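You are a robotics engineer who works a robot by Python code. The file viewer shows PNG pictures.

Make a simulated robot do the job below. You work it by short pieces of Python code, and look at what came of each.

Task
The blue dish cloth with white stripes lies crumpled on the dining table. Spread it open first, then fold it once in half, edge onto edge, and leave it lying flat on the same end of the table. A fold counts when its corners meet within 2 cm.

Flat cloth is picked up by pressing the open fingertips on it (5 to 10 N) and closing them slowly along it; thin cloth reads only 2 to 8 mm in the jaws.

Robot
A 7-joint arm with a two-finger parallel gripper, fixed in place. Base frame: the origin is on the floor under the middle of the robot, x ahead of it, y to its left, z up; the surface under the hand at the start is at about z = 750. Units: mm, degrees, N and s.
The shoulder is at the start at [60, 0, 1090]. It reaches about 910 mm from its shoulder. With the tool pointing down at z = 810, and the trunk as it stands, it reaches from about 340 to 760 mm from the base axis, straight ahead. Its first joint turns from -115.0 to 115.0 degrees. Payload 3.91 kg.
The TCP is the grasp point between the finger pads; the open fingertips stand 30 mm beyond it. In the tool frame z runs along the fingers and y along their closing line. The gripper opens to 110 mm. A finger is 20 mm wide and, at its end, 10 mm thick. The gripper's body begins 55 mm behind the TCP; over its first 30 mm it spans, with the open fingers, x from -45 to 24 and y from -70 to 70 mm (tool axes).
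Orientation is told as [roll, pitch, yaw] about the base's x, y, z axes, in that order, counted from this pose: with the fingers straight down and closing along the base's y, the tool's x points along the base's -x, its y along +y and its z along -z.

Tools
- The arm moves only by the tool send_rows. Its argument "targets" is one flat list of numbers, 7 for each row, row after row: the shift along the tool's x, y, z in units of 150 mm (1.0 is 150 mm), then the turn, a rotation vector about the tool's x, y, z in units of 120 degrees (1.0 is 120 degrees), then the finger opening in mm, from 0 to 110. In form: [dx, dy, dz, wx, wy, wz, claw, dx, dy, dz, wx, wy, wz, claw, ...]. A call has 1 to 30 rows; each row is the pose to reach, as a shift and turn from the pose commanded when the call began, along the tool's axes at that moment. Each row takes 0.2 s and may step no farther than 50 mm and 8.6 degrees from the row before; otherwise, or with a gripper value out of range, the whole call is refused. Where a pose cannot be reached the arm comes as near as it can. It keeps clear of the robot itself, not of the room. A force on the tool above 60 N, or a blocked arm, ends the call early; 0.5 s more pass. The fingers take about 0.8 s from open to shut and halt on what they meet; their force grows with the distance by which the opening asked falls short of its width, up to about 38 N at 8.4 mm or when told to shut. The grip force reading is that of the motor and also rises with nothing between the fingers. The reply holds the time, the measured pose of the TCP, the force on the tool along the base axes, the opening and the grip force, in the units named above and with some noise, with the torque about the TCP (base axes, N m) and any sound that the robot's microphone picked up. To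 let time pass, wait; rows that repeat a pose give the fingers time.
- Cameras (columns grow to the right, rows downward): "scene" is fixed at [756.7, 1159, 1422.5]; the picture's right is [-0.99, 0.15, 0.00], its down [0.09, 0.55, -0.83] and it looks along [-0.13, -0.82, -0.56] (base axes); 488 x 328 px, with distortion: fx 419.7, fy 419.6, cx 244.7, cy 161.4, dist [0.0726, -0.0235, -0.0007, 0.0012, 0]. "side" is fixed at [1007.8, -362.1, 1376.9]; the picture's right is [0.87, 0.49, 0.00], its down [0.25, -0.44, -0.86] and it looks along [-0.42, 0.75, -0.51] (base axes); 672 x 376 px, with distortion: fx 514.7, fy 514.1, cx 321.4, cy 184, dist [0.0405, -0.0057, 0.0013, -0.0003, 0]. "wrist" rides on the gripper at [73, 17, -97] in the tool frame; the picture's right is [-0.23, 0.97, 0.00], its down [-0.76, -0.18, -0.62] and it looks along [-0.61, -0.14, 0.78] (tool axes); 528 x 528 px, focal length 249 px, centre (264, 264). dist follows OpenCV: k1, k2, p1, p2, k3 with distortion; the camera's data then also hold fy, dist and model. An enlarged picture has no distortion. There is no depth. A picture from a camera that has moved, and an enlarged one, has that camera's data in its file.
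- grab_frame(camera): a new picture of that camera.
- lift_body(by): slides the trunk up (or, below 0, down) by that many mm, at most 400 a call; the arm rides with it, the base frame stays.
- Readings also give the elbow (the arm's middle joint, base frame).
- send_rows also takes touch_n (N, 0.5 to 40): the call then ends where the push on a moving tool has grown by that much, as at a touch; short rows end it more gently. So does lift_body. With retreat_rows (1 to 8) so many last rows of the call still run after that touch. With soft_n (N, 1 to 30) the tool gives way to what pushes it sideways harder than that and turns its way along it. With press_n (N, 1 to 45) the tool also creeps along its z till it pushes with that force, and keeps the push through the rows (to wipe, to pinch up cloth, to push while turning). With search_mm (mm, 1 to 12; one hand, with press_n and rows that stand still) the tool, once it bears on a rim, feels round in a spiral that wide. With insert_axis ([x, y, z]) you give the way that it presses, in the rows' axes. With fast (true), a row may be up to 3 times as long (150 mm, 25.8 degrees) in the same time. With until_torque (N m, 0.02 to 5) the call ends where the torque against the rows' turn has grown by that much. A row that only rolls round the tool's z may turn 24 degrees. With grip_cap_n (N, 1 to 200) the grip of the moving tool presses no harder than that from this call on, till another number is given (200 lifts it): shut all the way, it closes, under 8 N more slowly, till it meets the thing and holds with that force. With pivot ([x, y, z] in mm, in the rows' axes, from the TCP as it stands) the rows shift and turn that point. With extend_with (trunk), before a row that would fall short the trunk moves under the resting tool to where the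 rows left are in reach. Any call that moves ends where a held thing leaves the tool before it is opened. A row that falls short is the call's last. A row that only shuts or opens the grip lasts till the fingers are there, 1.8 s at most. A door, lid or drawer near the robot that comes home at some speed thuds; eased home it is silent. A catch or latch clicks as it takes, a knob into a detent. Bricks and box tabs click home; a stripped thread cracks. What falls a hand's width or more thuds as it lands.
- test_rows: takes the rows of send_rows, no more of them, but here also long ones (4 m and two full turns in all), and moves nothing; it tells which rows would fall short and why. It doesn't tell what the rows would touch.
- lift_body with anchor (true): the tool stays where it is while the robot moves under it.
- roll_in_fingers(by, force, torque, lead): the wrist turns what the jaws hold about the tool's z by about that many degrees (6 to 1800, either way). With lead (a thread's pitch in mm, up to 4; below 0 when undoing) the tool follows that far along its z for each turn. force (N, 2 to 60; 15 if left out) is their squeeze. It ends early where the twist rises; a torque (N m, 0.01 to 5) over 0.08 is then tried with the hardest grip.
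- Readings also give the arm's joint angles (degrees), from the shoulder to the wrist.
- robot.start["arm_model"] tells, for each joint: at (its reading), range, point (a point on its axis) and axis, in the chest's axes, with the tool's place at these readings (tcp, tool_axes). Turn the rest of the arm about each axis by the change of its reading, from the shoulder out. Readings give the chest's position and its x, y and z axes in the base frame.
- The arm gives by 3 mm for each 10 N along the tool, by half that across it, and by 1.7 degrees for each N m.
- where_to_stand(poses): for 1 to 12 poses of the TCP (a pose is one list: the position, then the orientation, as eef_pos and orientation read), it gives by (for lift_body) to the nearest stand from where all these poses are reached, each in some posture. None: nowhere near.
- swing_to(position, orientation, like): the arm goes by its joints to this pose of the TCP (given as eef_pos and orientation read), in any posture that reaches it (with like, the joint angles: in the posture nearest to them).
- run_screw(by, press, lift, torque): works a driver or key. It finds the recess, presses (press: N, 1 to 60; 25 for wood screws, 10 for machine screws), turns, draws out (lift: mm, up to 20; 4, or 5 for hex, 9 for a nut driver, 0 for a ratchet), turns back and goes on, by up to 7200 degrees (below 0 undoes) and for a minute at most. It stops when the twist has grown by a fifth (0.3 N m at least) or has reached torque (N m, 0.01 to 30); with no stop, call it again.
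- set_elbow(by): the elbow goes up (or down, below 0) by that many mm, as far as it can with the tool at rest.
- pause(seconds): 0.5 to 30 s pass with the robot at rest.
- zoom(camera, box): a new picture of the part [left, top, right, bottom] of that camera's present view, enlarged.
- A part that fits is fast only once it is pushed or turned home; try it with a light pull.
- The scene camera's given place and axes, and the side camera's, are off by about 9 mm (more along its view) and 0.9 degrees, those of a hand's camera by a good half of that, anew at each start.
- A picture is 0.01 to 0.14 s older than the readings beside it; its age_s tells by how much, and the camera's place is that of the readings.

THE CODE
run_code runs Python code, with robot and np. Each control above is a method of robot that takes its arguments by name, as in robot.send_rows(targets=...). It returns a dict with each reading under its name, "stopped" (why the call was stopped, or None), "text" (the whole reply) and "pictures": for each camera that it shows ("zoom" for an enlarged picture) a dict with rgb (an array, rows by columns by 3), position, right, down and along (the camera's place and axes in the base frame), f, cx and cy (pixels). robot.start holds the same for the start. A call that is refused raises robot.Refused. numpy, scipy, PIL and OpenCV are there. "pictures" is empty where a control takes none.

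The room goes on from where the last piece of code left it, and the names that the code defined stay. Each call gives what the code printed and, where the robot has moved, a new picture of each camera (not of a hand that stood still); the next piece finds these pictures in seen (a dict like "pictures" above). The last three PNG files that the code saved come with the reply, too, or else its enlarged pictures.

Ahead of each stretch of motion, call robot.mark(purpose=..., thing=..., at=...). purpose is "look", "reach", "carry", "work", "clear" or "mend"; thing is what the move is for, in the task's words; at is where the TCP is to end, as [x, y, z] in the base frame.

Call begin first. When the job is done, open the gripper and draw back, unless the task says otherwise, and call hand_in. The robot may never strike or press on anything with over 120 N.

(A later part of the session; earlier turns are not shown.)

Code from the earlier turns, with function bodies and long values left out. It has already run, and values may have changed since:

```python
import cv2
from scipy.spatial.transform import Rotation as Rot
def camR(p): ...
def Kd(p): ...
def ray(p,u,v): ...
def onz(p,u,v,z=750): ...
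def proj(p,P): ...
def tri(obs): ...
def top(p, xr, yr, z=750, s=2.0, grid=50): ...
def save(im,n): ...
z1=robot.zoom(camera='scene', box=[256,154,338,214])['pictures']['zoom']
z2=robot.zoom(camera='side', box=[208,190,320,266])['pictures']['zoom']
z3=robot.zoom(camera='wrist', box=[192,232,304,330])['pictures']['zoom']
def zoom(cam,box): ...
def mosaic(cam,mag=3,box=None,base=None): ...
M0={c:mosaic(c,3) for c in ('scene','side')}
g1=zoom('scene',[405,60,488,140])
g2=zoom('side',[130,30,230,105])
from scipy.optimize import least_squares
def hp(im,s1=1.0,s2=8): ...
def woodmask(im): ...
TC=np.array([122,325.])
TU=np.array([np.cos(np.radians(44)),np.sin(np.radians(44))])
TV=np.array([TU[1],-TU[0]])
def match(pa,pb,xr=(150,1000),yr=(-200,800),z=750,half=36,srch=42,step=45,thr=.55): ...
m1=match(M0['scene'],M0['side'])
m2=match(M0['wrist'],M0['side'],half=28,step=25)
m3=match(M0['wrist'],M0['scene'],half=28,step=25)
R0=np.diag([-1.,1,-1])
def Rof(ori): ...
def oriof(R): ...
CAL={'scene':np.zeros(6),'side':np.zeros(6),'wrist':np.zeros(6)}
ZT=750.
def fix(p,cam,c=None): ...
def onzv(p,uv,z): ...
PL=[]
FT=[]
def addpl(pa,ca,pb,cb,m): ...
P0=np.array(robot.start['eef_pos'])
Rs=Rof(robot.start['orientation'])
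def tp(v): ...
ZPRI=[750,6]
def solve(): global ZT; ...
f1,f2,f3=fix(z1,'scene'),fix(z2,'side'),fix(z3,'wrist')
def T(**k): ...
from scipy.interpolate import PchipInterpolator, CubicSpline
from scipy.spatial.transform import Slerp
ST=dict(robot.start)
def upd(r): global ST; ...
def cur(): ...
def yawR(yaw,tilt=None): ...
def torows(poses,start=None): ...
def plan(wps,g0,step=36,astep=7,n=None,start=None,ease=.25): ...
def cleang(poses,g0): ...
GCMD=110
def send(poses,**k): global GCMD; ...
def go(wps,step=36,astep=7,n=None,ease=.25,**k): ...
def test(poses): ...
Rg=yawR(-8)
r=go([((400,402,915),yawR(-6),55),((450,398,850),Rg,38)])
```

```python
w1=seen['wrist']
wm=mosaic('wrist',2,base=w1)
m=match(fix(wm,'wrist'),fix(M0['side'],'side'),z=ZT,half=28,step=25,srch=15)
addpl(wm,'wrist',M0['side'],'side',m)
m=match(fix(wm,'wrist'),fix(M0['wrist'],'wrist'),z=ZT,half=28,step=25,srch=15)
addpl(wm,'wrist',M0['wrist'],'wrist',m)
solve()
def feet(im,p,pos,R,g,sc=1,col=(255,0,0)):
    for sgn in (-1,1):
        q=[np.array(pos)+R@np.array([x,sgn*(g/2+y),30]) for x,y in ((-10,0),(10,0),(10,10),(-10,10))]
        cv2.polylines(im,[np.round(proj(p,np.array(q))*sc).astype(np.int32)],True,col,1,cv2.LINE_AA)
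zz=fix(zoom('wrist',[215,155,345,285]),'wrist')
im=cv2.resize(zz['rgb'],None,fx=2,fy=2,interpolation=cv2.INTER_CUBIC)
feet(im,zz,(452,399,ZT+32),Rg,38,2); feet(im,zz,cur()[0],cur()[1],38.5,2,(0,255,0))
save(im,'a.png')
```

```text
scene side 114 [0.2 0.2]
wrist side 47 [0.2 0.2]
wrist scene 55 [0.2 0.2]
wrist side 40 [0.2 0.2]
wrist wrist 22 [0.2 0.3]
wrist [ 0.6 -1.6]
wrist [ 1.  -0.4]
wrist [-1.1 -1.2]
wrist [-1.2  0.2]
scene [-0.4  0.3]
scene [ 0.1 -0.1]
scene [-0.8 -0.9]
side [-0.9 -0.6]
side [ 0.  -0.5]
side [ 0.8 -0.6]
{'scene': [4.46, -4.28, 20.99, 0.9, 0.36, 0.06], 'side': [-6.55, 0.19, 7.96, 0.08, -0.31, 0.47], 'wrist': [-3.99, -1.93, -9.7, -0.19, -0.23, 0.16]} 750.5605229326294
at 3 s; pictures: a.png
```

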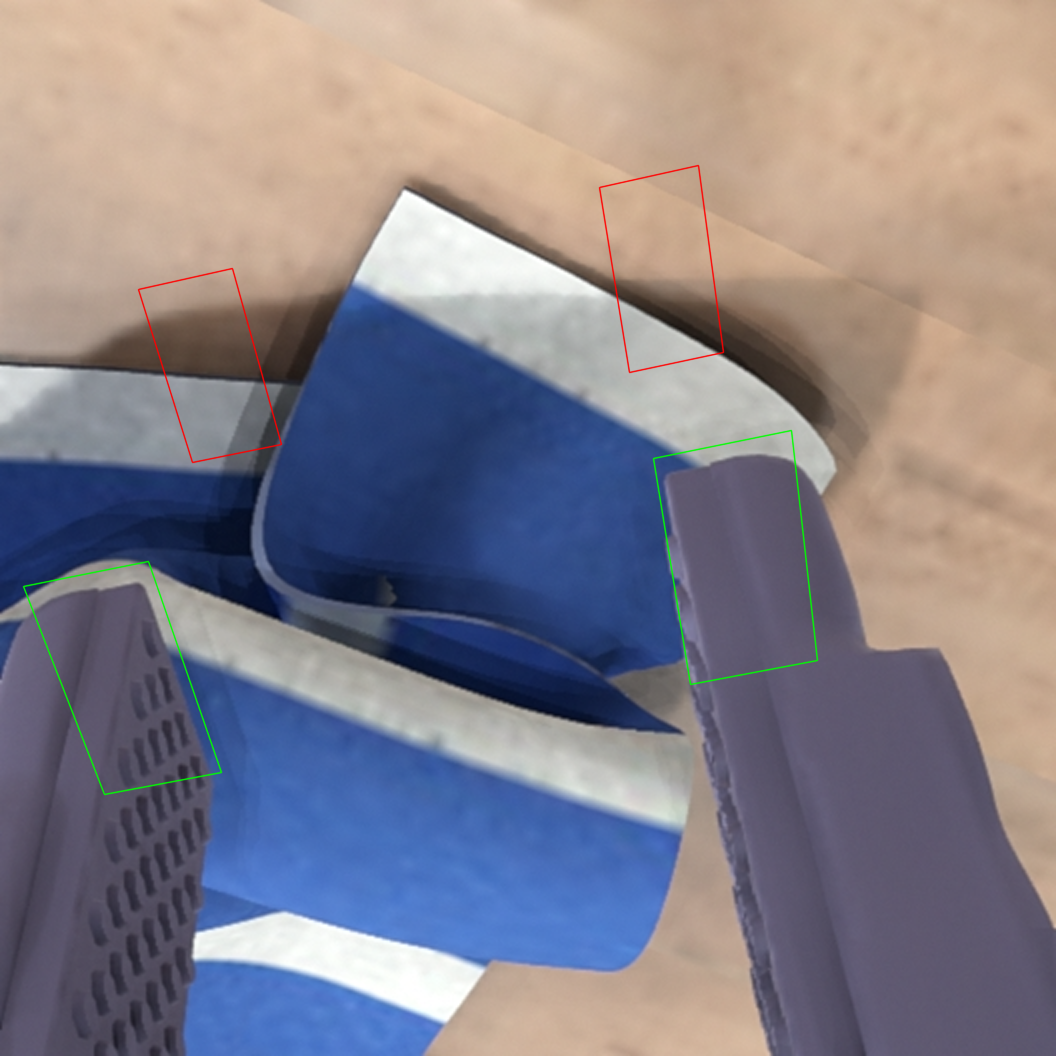

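```python
zz0=zoom('wrist',[215,155,345,285]); zz=fix(zz0,'wrist')
for n,uv in dict(C=(405,188),wedge=(700,335),low1=(10,365),low2=(298,383),side=(356,282)).items(): print(n,onz(zz,uv[0]/2,uv[1]/2,ZT+2))
im=cv2.resize(zz['rgb'],None,fx=2,fy=2,interpolation=cv2.INTER_CUBIC)
feet(im,zz,(455,406.5,ZT+33),yawR(-42),31,2)
save(im,'a.png')
```

```text
C [438.  401.1 752.6]
wedge [463.3 424.6 752.6]
low1 [440.8 355.5 752.6]
low2 [453.4 383.2 752.6]
side [445.3 393.  752.6]
at 3 s; pictures: a.png
```

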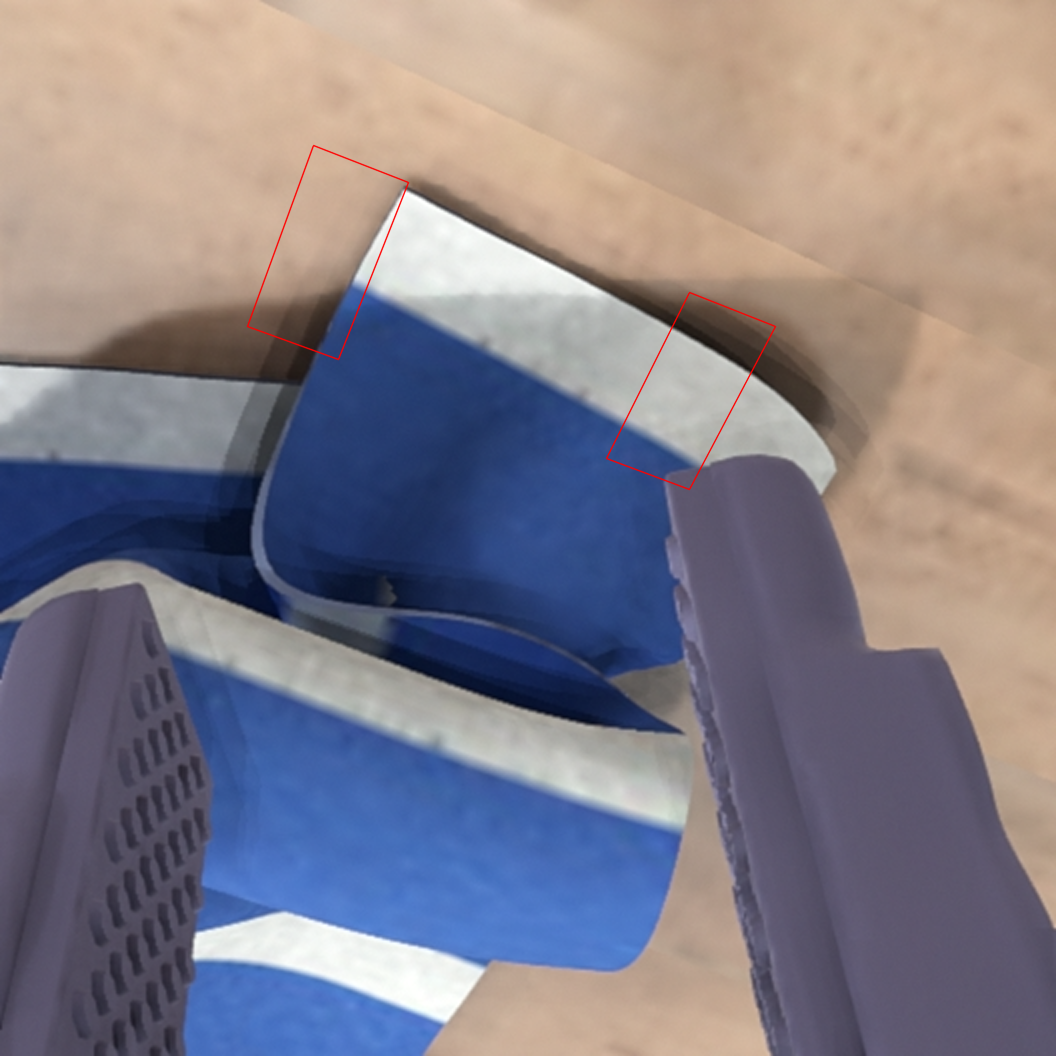

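```python
def touch(z_end,n=3.0,rows=3,g=None):
    p,R=cur(); g=GCMD if g is None else g
    return send([(p+(np.array([p[0],p[1],z_end])-p)*(i+1)/rows,R,g) for i in range(rows)],touch_n=n)
def pinch(force=7,stepg=4.5):
    p,R=cur(); n=int(np.ceil(GCMD/stepg))
    gs=[GCMD]*2+list(np.linspace(GCMD,0,n+1)[1:])+[0]
    return send([(p,R,g) for g in gs],press_n=force)
Rg=yawR(-42)
robot.mark(purpose='reach',thing='dish cloth, white corner',at=[456,410,782])
go([((454,408,812),yawR(-38),29),((456,410,792),Rg,29)],step=25)
r=touch(776); print(r['text'])
r=pinch(); print(r['text'])
```

```text
t 5.3 pos [454.6, 410.3, 792.6] ori [-0.2, -0.1, -42.1] F [-0.3, -0.5, 0.3] open 29.4 grip 0.1 stop None
t 6.9 pos [457.1, 406.9, 782.8] ori [-0.3, -0.2, -42.4] F [0.2, 0.1, 1.4] open 29.4 grip 0.0 stop stopped in row 3: the force on the tool changed by as much as was asked; the commanded pose now lies on the row's line, as far along as the tool got
time_s: 6.9
eef_pos: [457.1, 406.9, 782.8]
orientation: [-0.3, -0.2, -42.4]
wrist_force: [0.2, 0.1, 1.4]
ft_torque: [-0.05, -0.02, 0.01]
opening: 29.4
gripper_force: 0.0
joint angles: [-54.4, 65.0, -14.4, 82.2, 22.3, 35.8, 72.0]
elbow: [283.3, 290.8, 1222.2]
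joints allow a turn about the tool's z of: [130.0, -300.0]
trunk travel left (down, up): [-675.0, 315.0]
chest position: [0.3, 0.7, 1089.3]
chest axes: [[1.0, -0.0015, 0.0], [0.0015, 1.0, 0.0], [0.0, 0.0, 1.0]]
stopped in row 3: the force on the tool changed by as much as was asked; the commanded pose now lies on the row's line, as far along as the tool got
t 14.9 pos [458.6, 409.8, 782.4] ori [0.2, -0.1, -42.1] F [-1.4, -0.7, 7.7] open 2.7 grip 12.4 stop None
time_s: 14.9
eef_pos: [458.6, 409.8, 782.4]
orientation: [0.2, -0.1, -42.1]
wrist_force: [-1.4, -0.7, 7.7]
mean force: [-0.47, 0.26, 6.81]
ft_torque: [-0.02, -0.05, 0.03]
opening: 2.7
gripper_force: 12.4
joint angles: [-54.2, 65.1, -14.1, 82.2, 22.3, 35.4, 71.6]
elbow: [283.1, 292.5, 1223.8]
joints allow a turn about the tool's z of: [130.0, -300.0]
trunk travel left (down, up): [-675.0, 315.0]
chest position: [-0.2, 0.3, 1089.4]
chest axes: [[1.0, -0.0017, 0.0004], [0.0017, 1.0, 0.0003], [-0.0004, -0.0003, 1.0]]
at 15 s; pictures: scene, wrist, side
```

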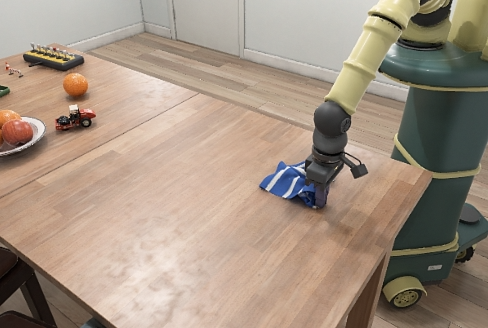

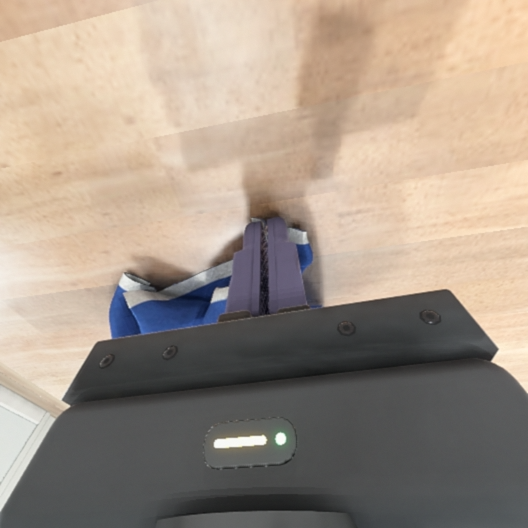

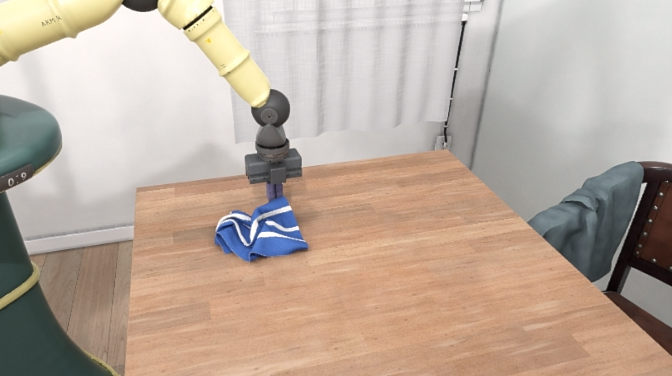

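```python
a=zoom('wrist',[220,185,320,285]); b=zoom('scene',[275,165,357,220])
```

```text
at 15 s; pictures: 072_zoom.png, 073_zoom.png
```

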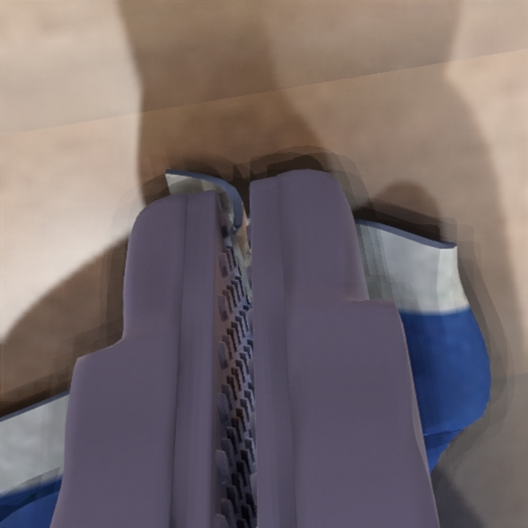

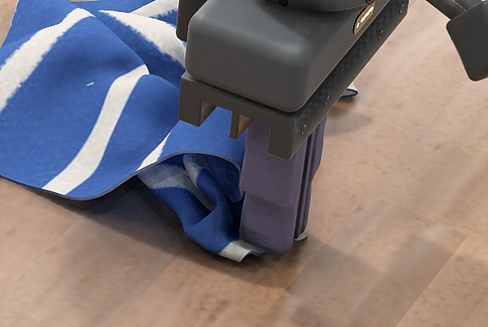

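```python
Rl=yawR(-90)
ps=plan([((460,400,850),yawR(-45),0),((470,290,1060),yawR(-68),0),((475,130,1240),Rl,0)],0,step=30)
print(len(ps)); test(ps)
robot.mark(purpose='work',thing='dish cloth: lift by a corner to let it hang open',at=[475,130,1240])
r=send(ps)
```

```text
25
every row is in reach
t 20.4 pos [474.1, 129.4, 1238.6] ori [-0.2, -0.3, -90.0] F [-0.2, 0.0, -0.3] open 2.7 grip 12.5 stop None
at 21 s; pictures: scene, wrist, side
```

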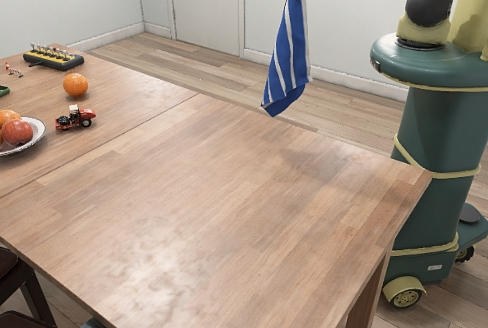

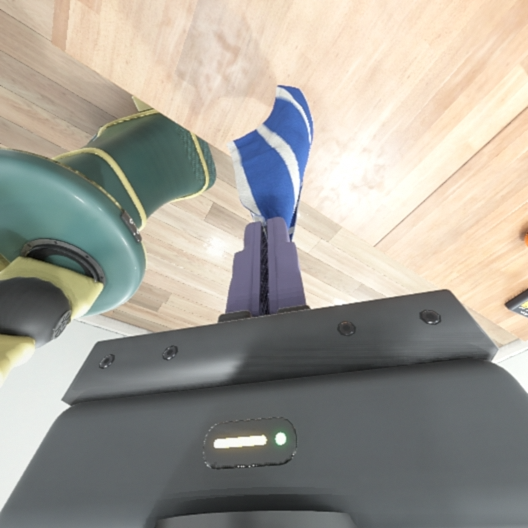

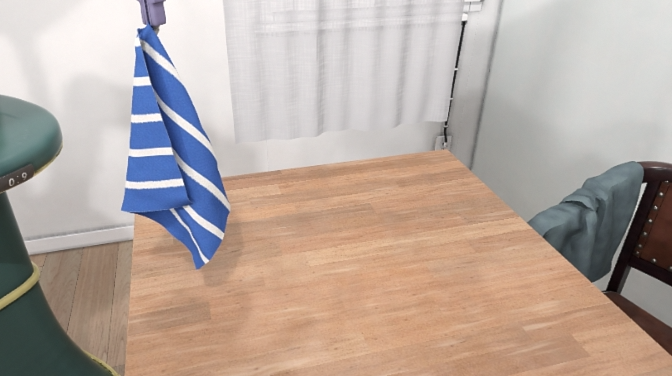

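```python
h1=zoom('side',[60,10,300,280]); h2=zoom('scene',[220,0,350,125]); h3=zoom('wrist',[190,75,360,245])
H1=mosaic('side',4,box=[90,10,270,280],base=seen['side'])
save(H1['rgb'],'a.png'); save(cv2.resize(h2['rgb'],None,fx=2.5,fy=2.5,interpolation=cv2.INTER_CUBIC),'b.png'); save(cv2.resize(h3['rgb'],None,fx=1.6,fy=1.6,interpolation=cv2.INTER_CUBIC),'c.png')
```

```text
at 30 s; pictures: a.png, b.png, c.png
```

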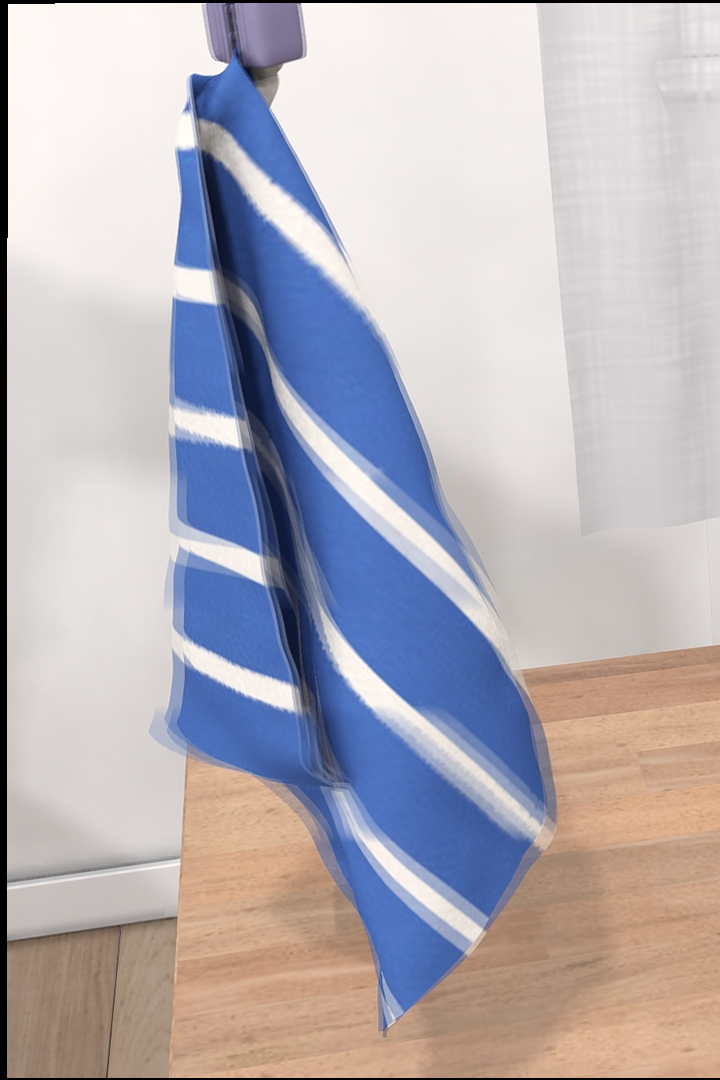

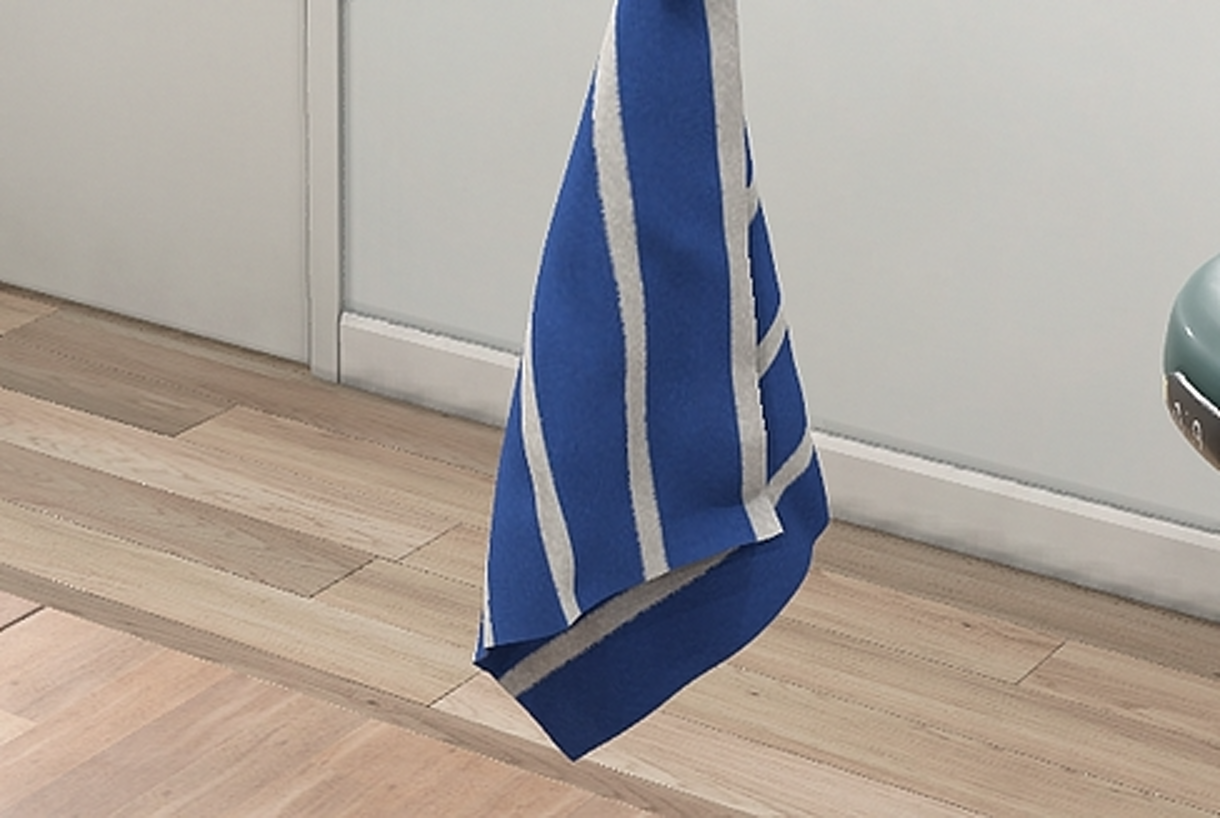

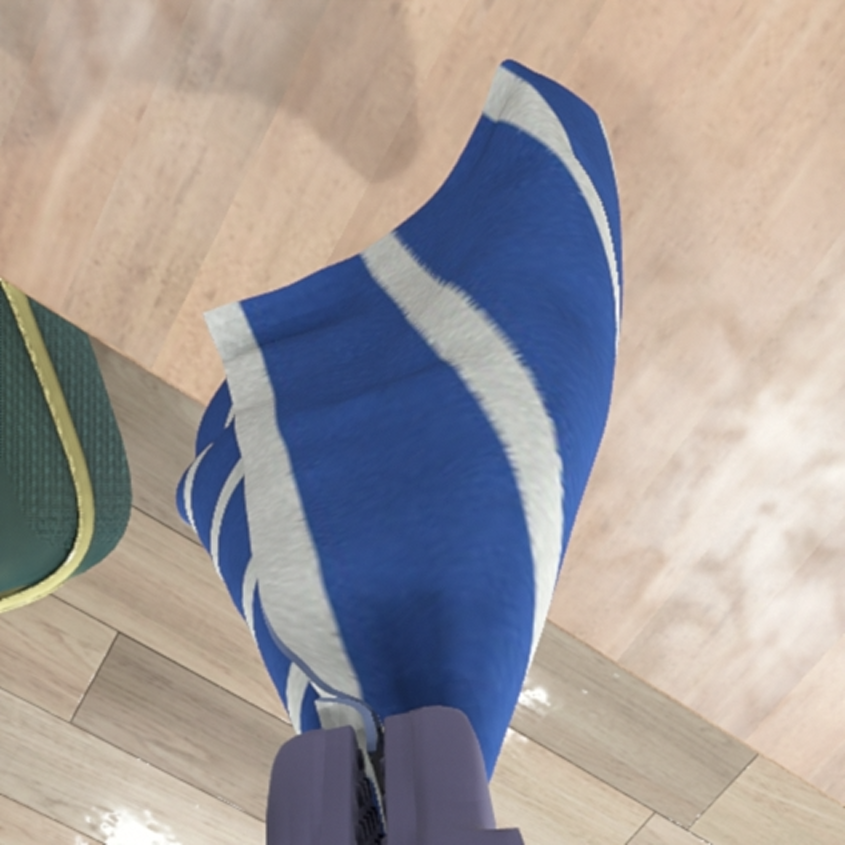

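```python
h1=zoom('side',[60,10,300,280]); h2=zoom('scene',[220,0,350,125]); h3=zoom('wrist',[190,75,360,245])
save(cv2.resize(h1['rgb'][:,200:480],None,fx=3,fy=3,interpolation=cv2.INTER_CUBIC),'a.png'); save(cv2.resize(h2['rgb'],None,fx=2.5,fy=2.5,interpolation=cv2.INTER_CUBIC),'b.png'); save(cv2.resize(h3['rgb'],None,fx=1.6,fy=1.6,interpolation=cv2.INTER_CUBIC),'c.png')
```

```text
at 33 s; pictures: a.png, b.png, c.png
```

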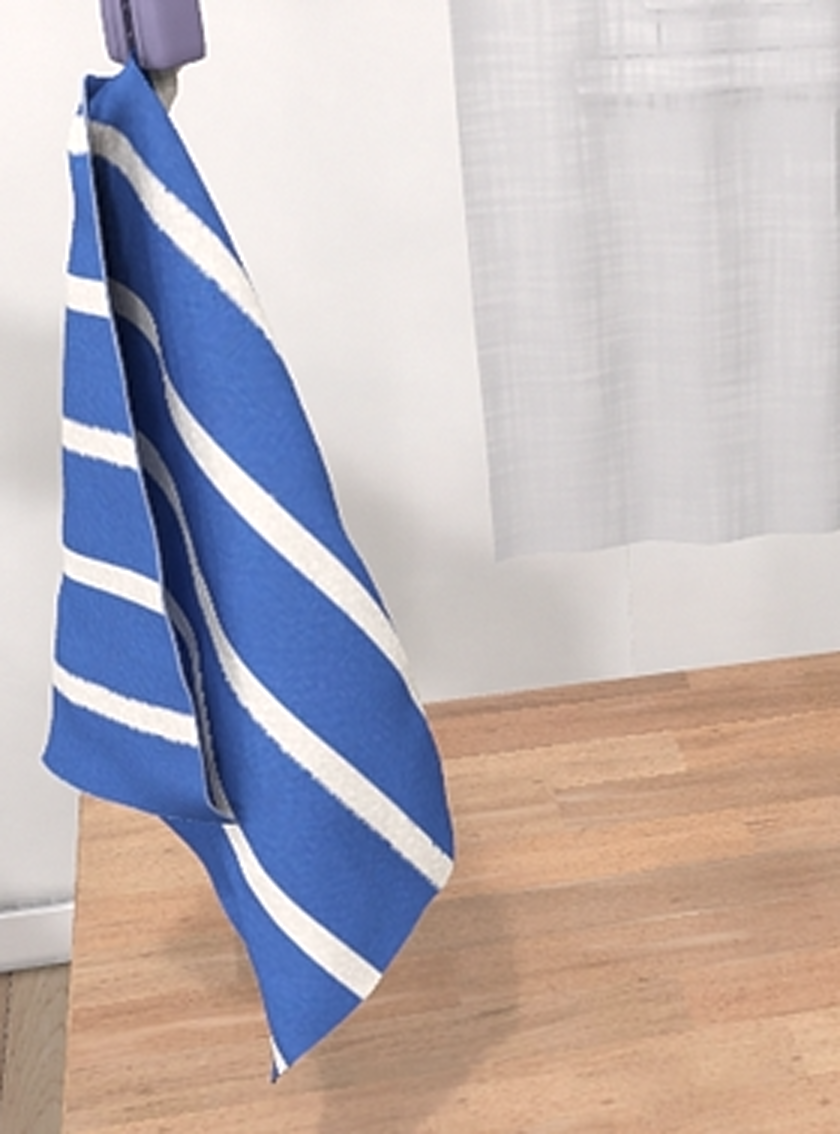

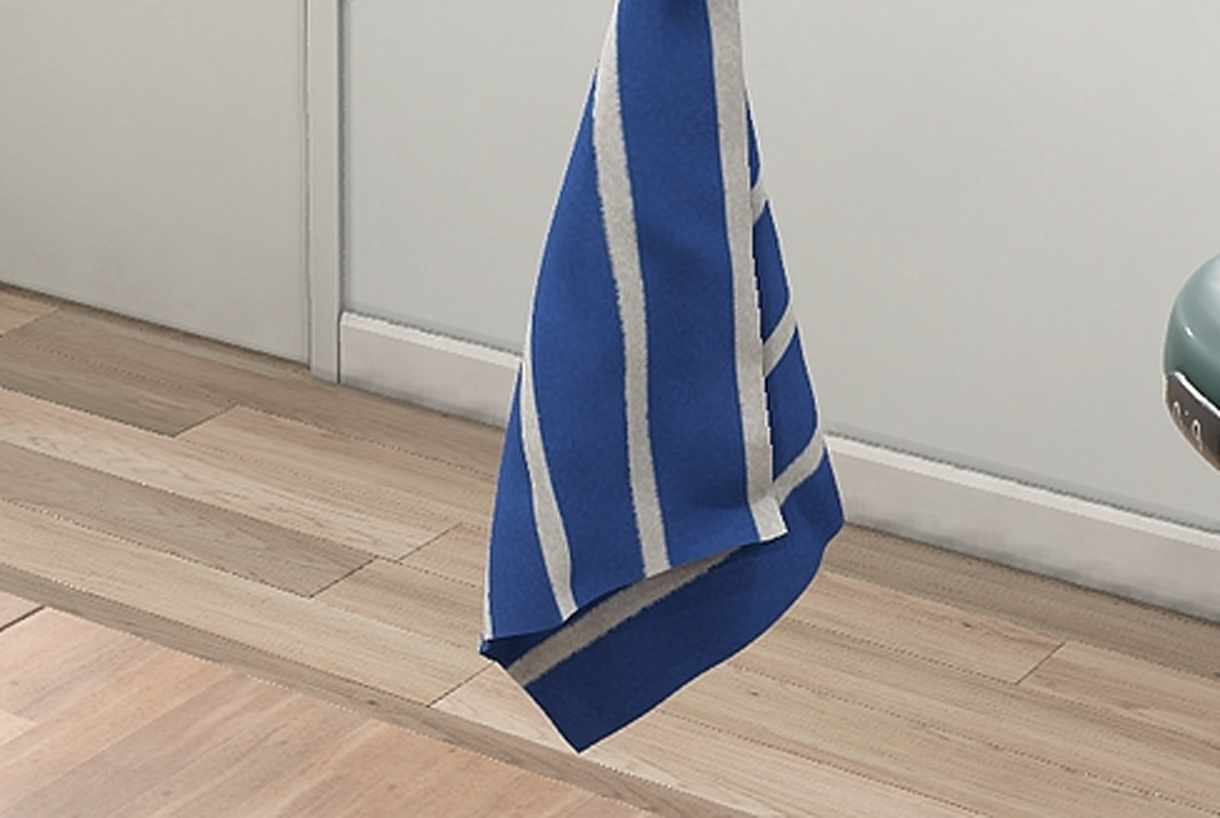

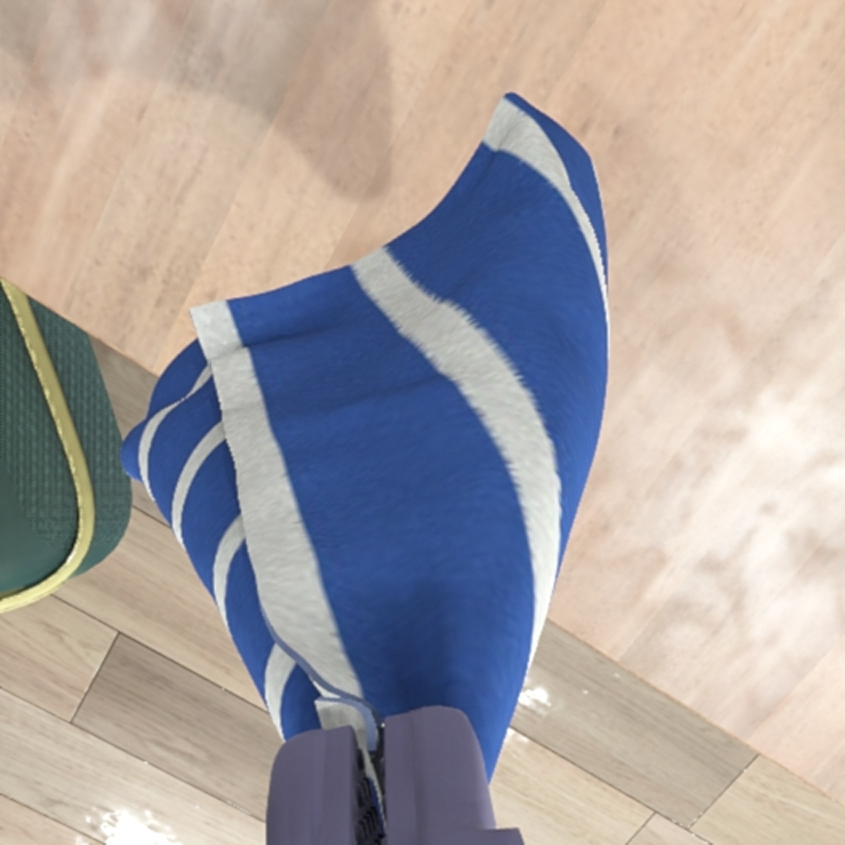

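```python
a1,a2,a3=fix(h1,'side'),fix(h2,'scene'),fix(h3,'wrist')
def H(s=None,c=None,w=None):
    o=[]
    if s: o.append((a1,200+s[0]/3,s[1]/3))
    if c: o.append((a2,c[0]/2.5,c[1]/2.5))
    if w: o.append((a3,w[0]/1.6,w[1]/1.6))
    return tri(o)
print('B',H(s=(274,1082),c=(581,751)))
print('D',H(c=(788,535),w=(191,310)))
print('s5 end',H(c=(657,573),w=(370,255)))
print('s4 end',H(c=(568,614),w=(495,120)))
print('s3 end',H(s=(447,875),c=(487,635),w=(595,160)))
print('s2 end',H(s=(372,988),c=(516,676)))
print('A fold',H(s=(43,765),c=(845,520),w=(122,455)))
o,r_=ray(a1,200+236/3,822/3)
for t_ in range(760,900,20): 
    X=o+r_*t_; print('A?',X,np.linalg.norm(X-np.array([465,130,1208])))
```

```text
B (array([489.5,  94.7, 828.9]), [0.8, 0.8])
D (array([422.2, 145. , 948.7]), [1.1, 1.1])
s5 end (array([475.3, 145.2, 936.2]), [1.2, 1.2])
s4 end (array([516.5, 169.2, 932.8]), [0.9, 0.9])
s3 end (array([543.9, 148. , 913.9]), [2.7, 1.5, 3.2])
s2 end (array([525.6, 114.6, 876.6]), [2.9, 2.9])
A fold (array([384.2, 104.7, 933.9]), [1.7, 1.1, 2.4])
A? [518.8  71.3 970.6] 250.39999777455947
A? [506.2  82.7 960. ] 255.80120407348807
A? [493.6  94.  949.4] 262.61826502624143
A? [480.9 105.3 938.9] 270.7442524696326
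A? [468.3 116.7 928.3] 280.065255548215
A? [455.7 128.  917.7] 290.46625360828745
A? [443.  139.3 907.1] 301.835620172936
at 33 s; pictures: none, as the robot has not moved
```

```python
Rl=yawR(-20)
ps=plan([((275,198,1178),Rl,0)],0,step=22,astep=6,ease=.35)
test(ps+[((400,195,1100),Rl,0),((550,192,950),Rl,0),((715,192,795),Rl,0),((735,192,795),Rl,0)])
robot.mark(purpose='work',thing='dish cloth: bring it to the start of the laying stroke',at=[275,198,1178])
r=send(ps); print(r['joint angles'])
```

```text
would fall short: row 22 (row 22: the arm is stretched; short by 4.0 mm and 0.0 degrees; the last pose is in reach with the trunk moved by -50.0 mm; with extend_with the robot looks for a place from which the rows are in reach)
t 36.6 pos [275.8, 198.3, 1176.7] ori [0.0, -0.2, -20.0] F [-0.1, -0.4, -1.0] open 2.7 grip 12.1 stop None
[-65.7, -6.8, -20.8, 121.5, -2.7, 64.8, 66.2]
at 37 s; pictures: scene, wrist, side
```

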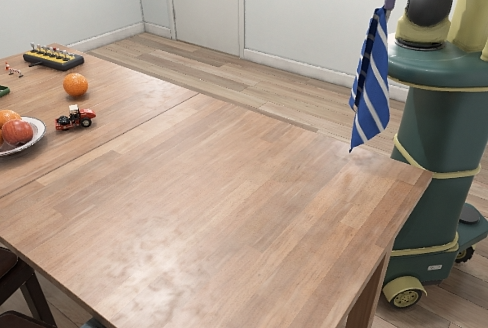

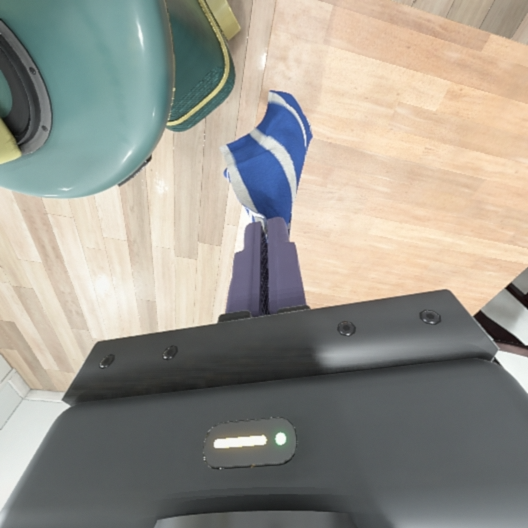

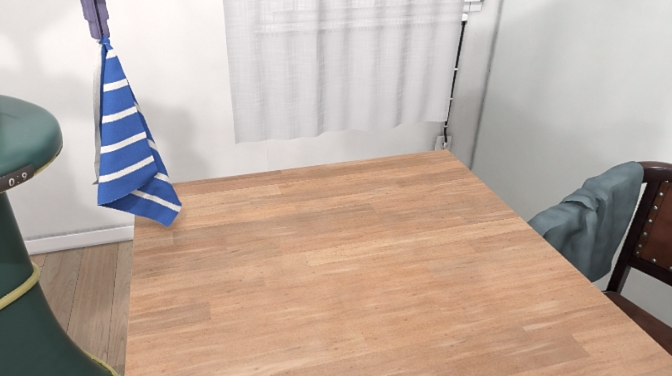

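```python
Rl=yawR(-20); Re=yawR(-8)
ps=plan([((305,197,1155),Rl,0),((385,196,1128),Rl,0),((440,195,1085),Rl,0),((530,194,995),yawR(-17),0),((625,193,890),yawR(-13),0),((685,192,825),yawR(-10),0),((718,192,800),Re,0)],0,n=30,ease=.15)
test(ps)
robot.mark(purpose='work',thing='dish cloth: lay it out along the table',at=[718,192,800])
r=send(ps)
```

```text
every row is in reach
t 48.1 pos [716.7, 194.6, 799.5] ori [0.1, -0.2, -8.1] F [-0.2, -0.2, -0.6] open 2.7 grip 13.0 stop None
at 48 s; pictures: scene, wrist, side
```

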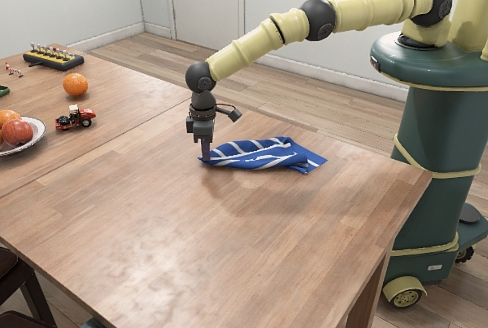

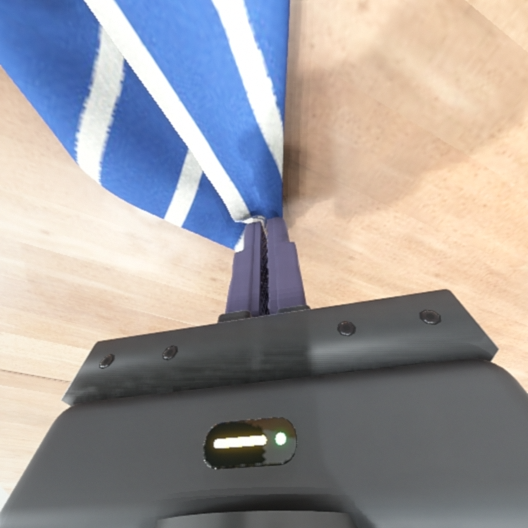

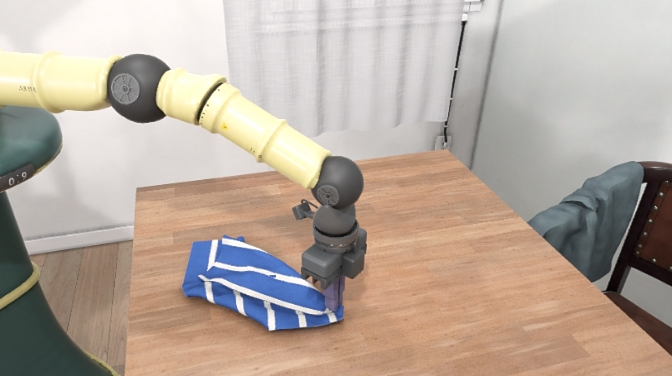

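```python
def bbox(cam,xr,yr,zr=(750,790),pad=4):
    p=fix(robot.start['pictures'][cam],cam)
    uv=proj(p,np.array([[x,y,z] for x in xr for y in yr for z in zr]))
    Hh,Ww=p['rgb'].shape[:2]
    return [max(0,uv[:,0].min()-pad),max(0,uv[:,1].min()-pad),min(Ww,uv[:,0].max()+pad),min(Hh,uv[:,1].max()+pad)]
def bluebox(cam,pad=8):
    im=robot.grab_frame(camera=cam)['pictures'][cam]; a=im['rgb'].astype(int)
    m=((a[...,2]>a[...,0]+55)&(a[...,2]>a[...,1]+25)&(a[...,1]>a[...,0]+12)).astype(np.uint8)
    m2=cv2.dilate(m,np.ones((9,9),np.uint8)); n,l,st,_=cv2.connectedComponentsWithStats(m2)
    k=1+np.argmax(st[1:,4]); x,y,w,h=st[k,:4]; Hh,Ww=m.shape
    return im,[max(0,x-pad),max(0,y-pad),min(Ww,x+w+pad),min(Hh,y+h+pad)]
def survey(xr=None,yr=None,s=1.5,mag=5):
    global V
    V={}
    for cam in ('scene','side'):
        im,bx=bluebox(cam)
        V[cam]=fix(mosaic(cam,mag,box=bx,base=im),cam)
    save(V['scene']['rgb'],'v_scene.png'); save(V['side']['rgb'],'v_side.png')
    if xr: save(np.hstack([top(V[c],xr,yr,ZT+2,s) for c in V]),'v_top.png')
def VT(c,s): return tri([(V['scene'],*c),(V['side'],*s)])
ZT=751
survey((290,760),(30,340),s=1.8)
```

```text
at 48 s; pictures: v_scene.png, v_side.png, v_top.png
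```

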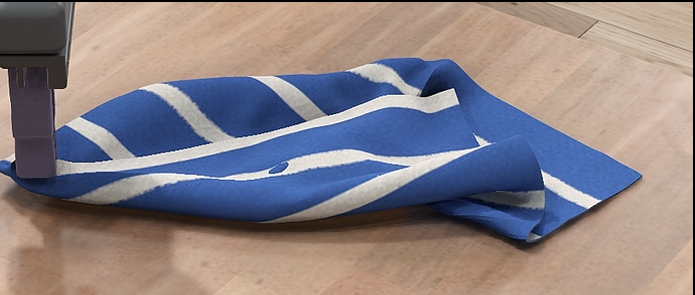

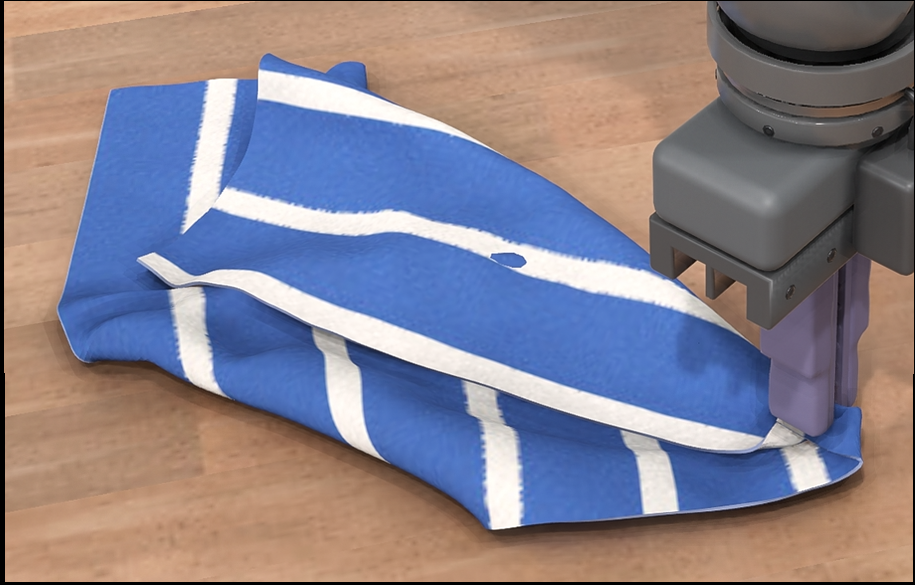

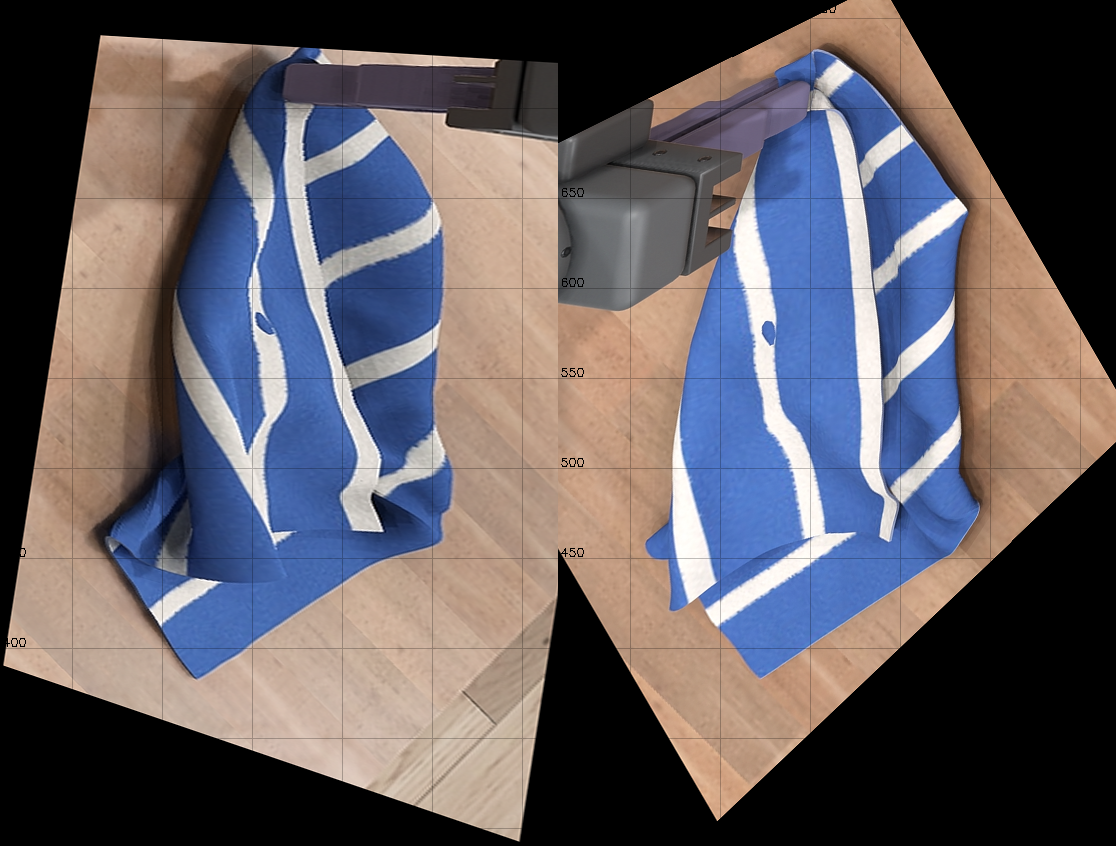

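```python
for n,c_,s_ in [('B',(642,176),(110,88)),('D',(459,103),(138,259)),('D edge',(453,89),(154,252)),('kink',(420,97),(173,288)),('s5a',(479,146),(213,208)),('s5b',(476,136),(228,187)),('s4a',(512,138),(258,98)),('s4b',(528,140),(260,70)),('fold2',(531,240),(358,63)),('Afold',(436,60),(62,315)),('s3',(150,85),(493,529))]:
    print(n,VT(c_,s_))
```

```text
B (array([381.5, 229.2, 751.6]), [0.6, 0.6])
D (array([466.1, 150.7, 758.6]), [1.3, 1.3])
D edge (array([472.2, 150.5, 766.7]), [1.3, 1.3])
kink (array([487.9, 143.8, 760.2]), [0.9, 0.9])
s5a (array([465.2, 190.6, 754. ]), [0.1, 0.1])
s5b (array([469.2, 194.7, 763.3]), [0.9, 0.9])
s4a (array([459. , 225.9, 780.7]), [2.0, 2.0])
s4b (array([452.9, 235.5, 785.2]), [1.8, 1.8])
fold2 (array([461. , 285.7, 757.5]), [0.4, 0.4])
Afold (array([469.6, 110.2, 764.3]), [2.5, 2.5])
s3 (array([644.2, 108.6, 759.2]), [2.8, 2.8])
at 48 s; pictures: none, as the robot has not moved
```

```python
print(VT((453,89),(138,259)),VT((459,103),(154,252)))
p,R=cur()
robot.mark(purpose='clear',thing='dish cloth: let go of the laid corner',at=[717,194,830])
send([(p+[0,0,-4],R,0),(p+[0,0,-7],R,10),(p+[0,0,-7],R,26),(p+[1,0,2],R,34),(p+[1,0,25],R,34)])
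robot.mark(purpose='reach',thing='dish cloth, corner of the top flap',at=[478,153,840])
r=go([((640,182,862),yawR(-4),34),((484,153,842),yawR(0),34)])
```

```text
(array([469.9, 146. , 764.7]), [0.1, 0.1]) (array([468.5, 155.2, 760.6]), [0.1, 0.1])
t 49.5 pos [716.8, 193.5, 825.9] ori [0.1, -0.1, -8.1] F [0.7, -0.2, 0.3] open 34.4 grip 0.2 stop None
t 51.9 pos [486.3, 152.0, 841.2] ori [0.3, 0.0, 0.0] F [0.5, -0.4, -0.4] open 34.4 grip 0.1 stop None
at 52 s; pictures: scene, wrist, side
```

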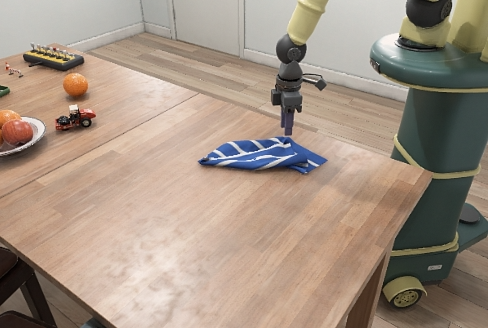

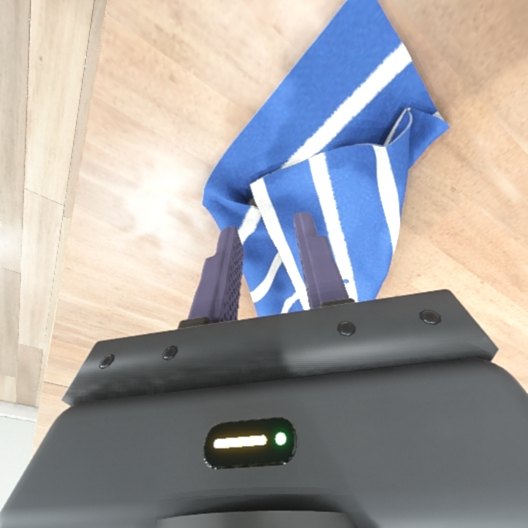

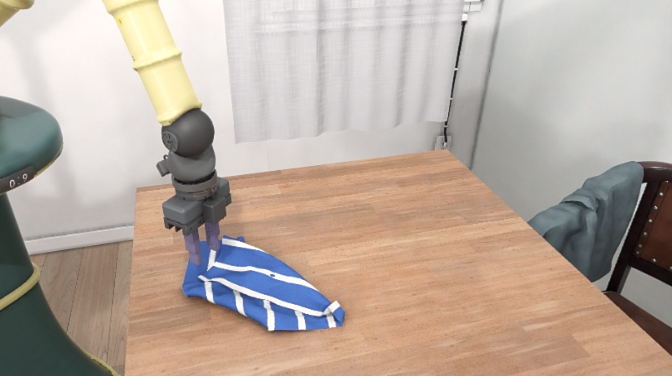

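```python
def local(P,rad=60,sc=2):
    """enlarged views round a point, from all cameras"""
    global L
    L={}
    for cam in ('scene','side','wrist'):
        b=fix(robot.grab_frame(camera=cam)['pictures'][cam],cam)
        uv=proj(b,P)[0]; h=rad*b['f']/np.linalg.norm(np.array(P)-b['position']); Hh,Ww=b['rgb'].shape[:2]
        hh=max(h,Hh/12); hw=max(hh*Ww/Hh,Ww/12)
        u0=min(max(uv[0]-hw,0),Ww-2*hw); v0=min(max(uv[1]-hh,0),Hh-2*hh)
        z=fix(zoom(cam,[u0,v0,u0+2*hw,v0+2*hh]),cam)
        z['rgb']=cv2.resize(z['rgb'],None,fx=sc,fy=sc,interpolation=cv2.INTER_CUBIC); z['f']*=sc; z['cx']=z['cx']*sc+(sc-1)/2; z['cy']=z['cy']*sc+(sc-1)/2
        L[cam]=z; save(z['rgb'],f'l_{cam}.png')
def LT(c=None,s=None,w=None): return tri([(L[k],*q) for k,q in (('scene',c),('side',s),('wrist',w)) if q])
local((480,165,762))
```

```text
at 52 s; pictures: l_scene.png, l_side.png, l_wrist.png
```

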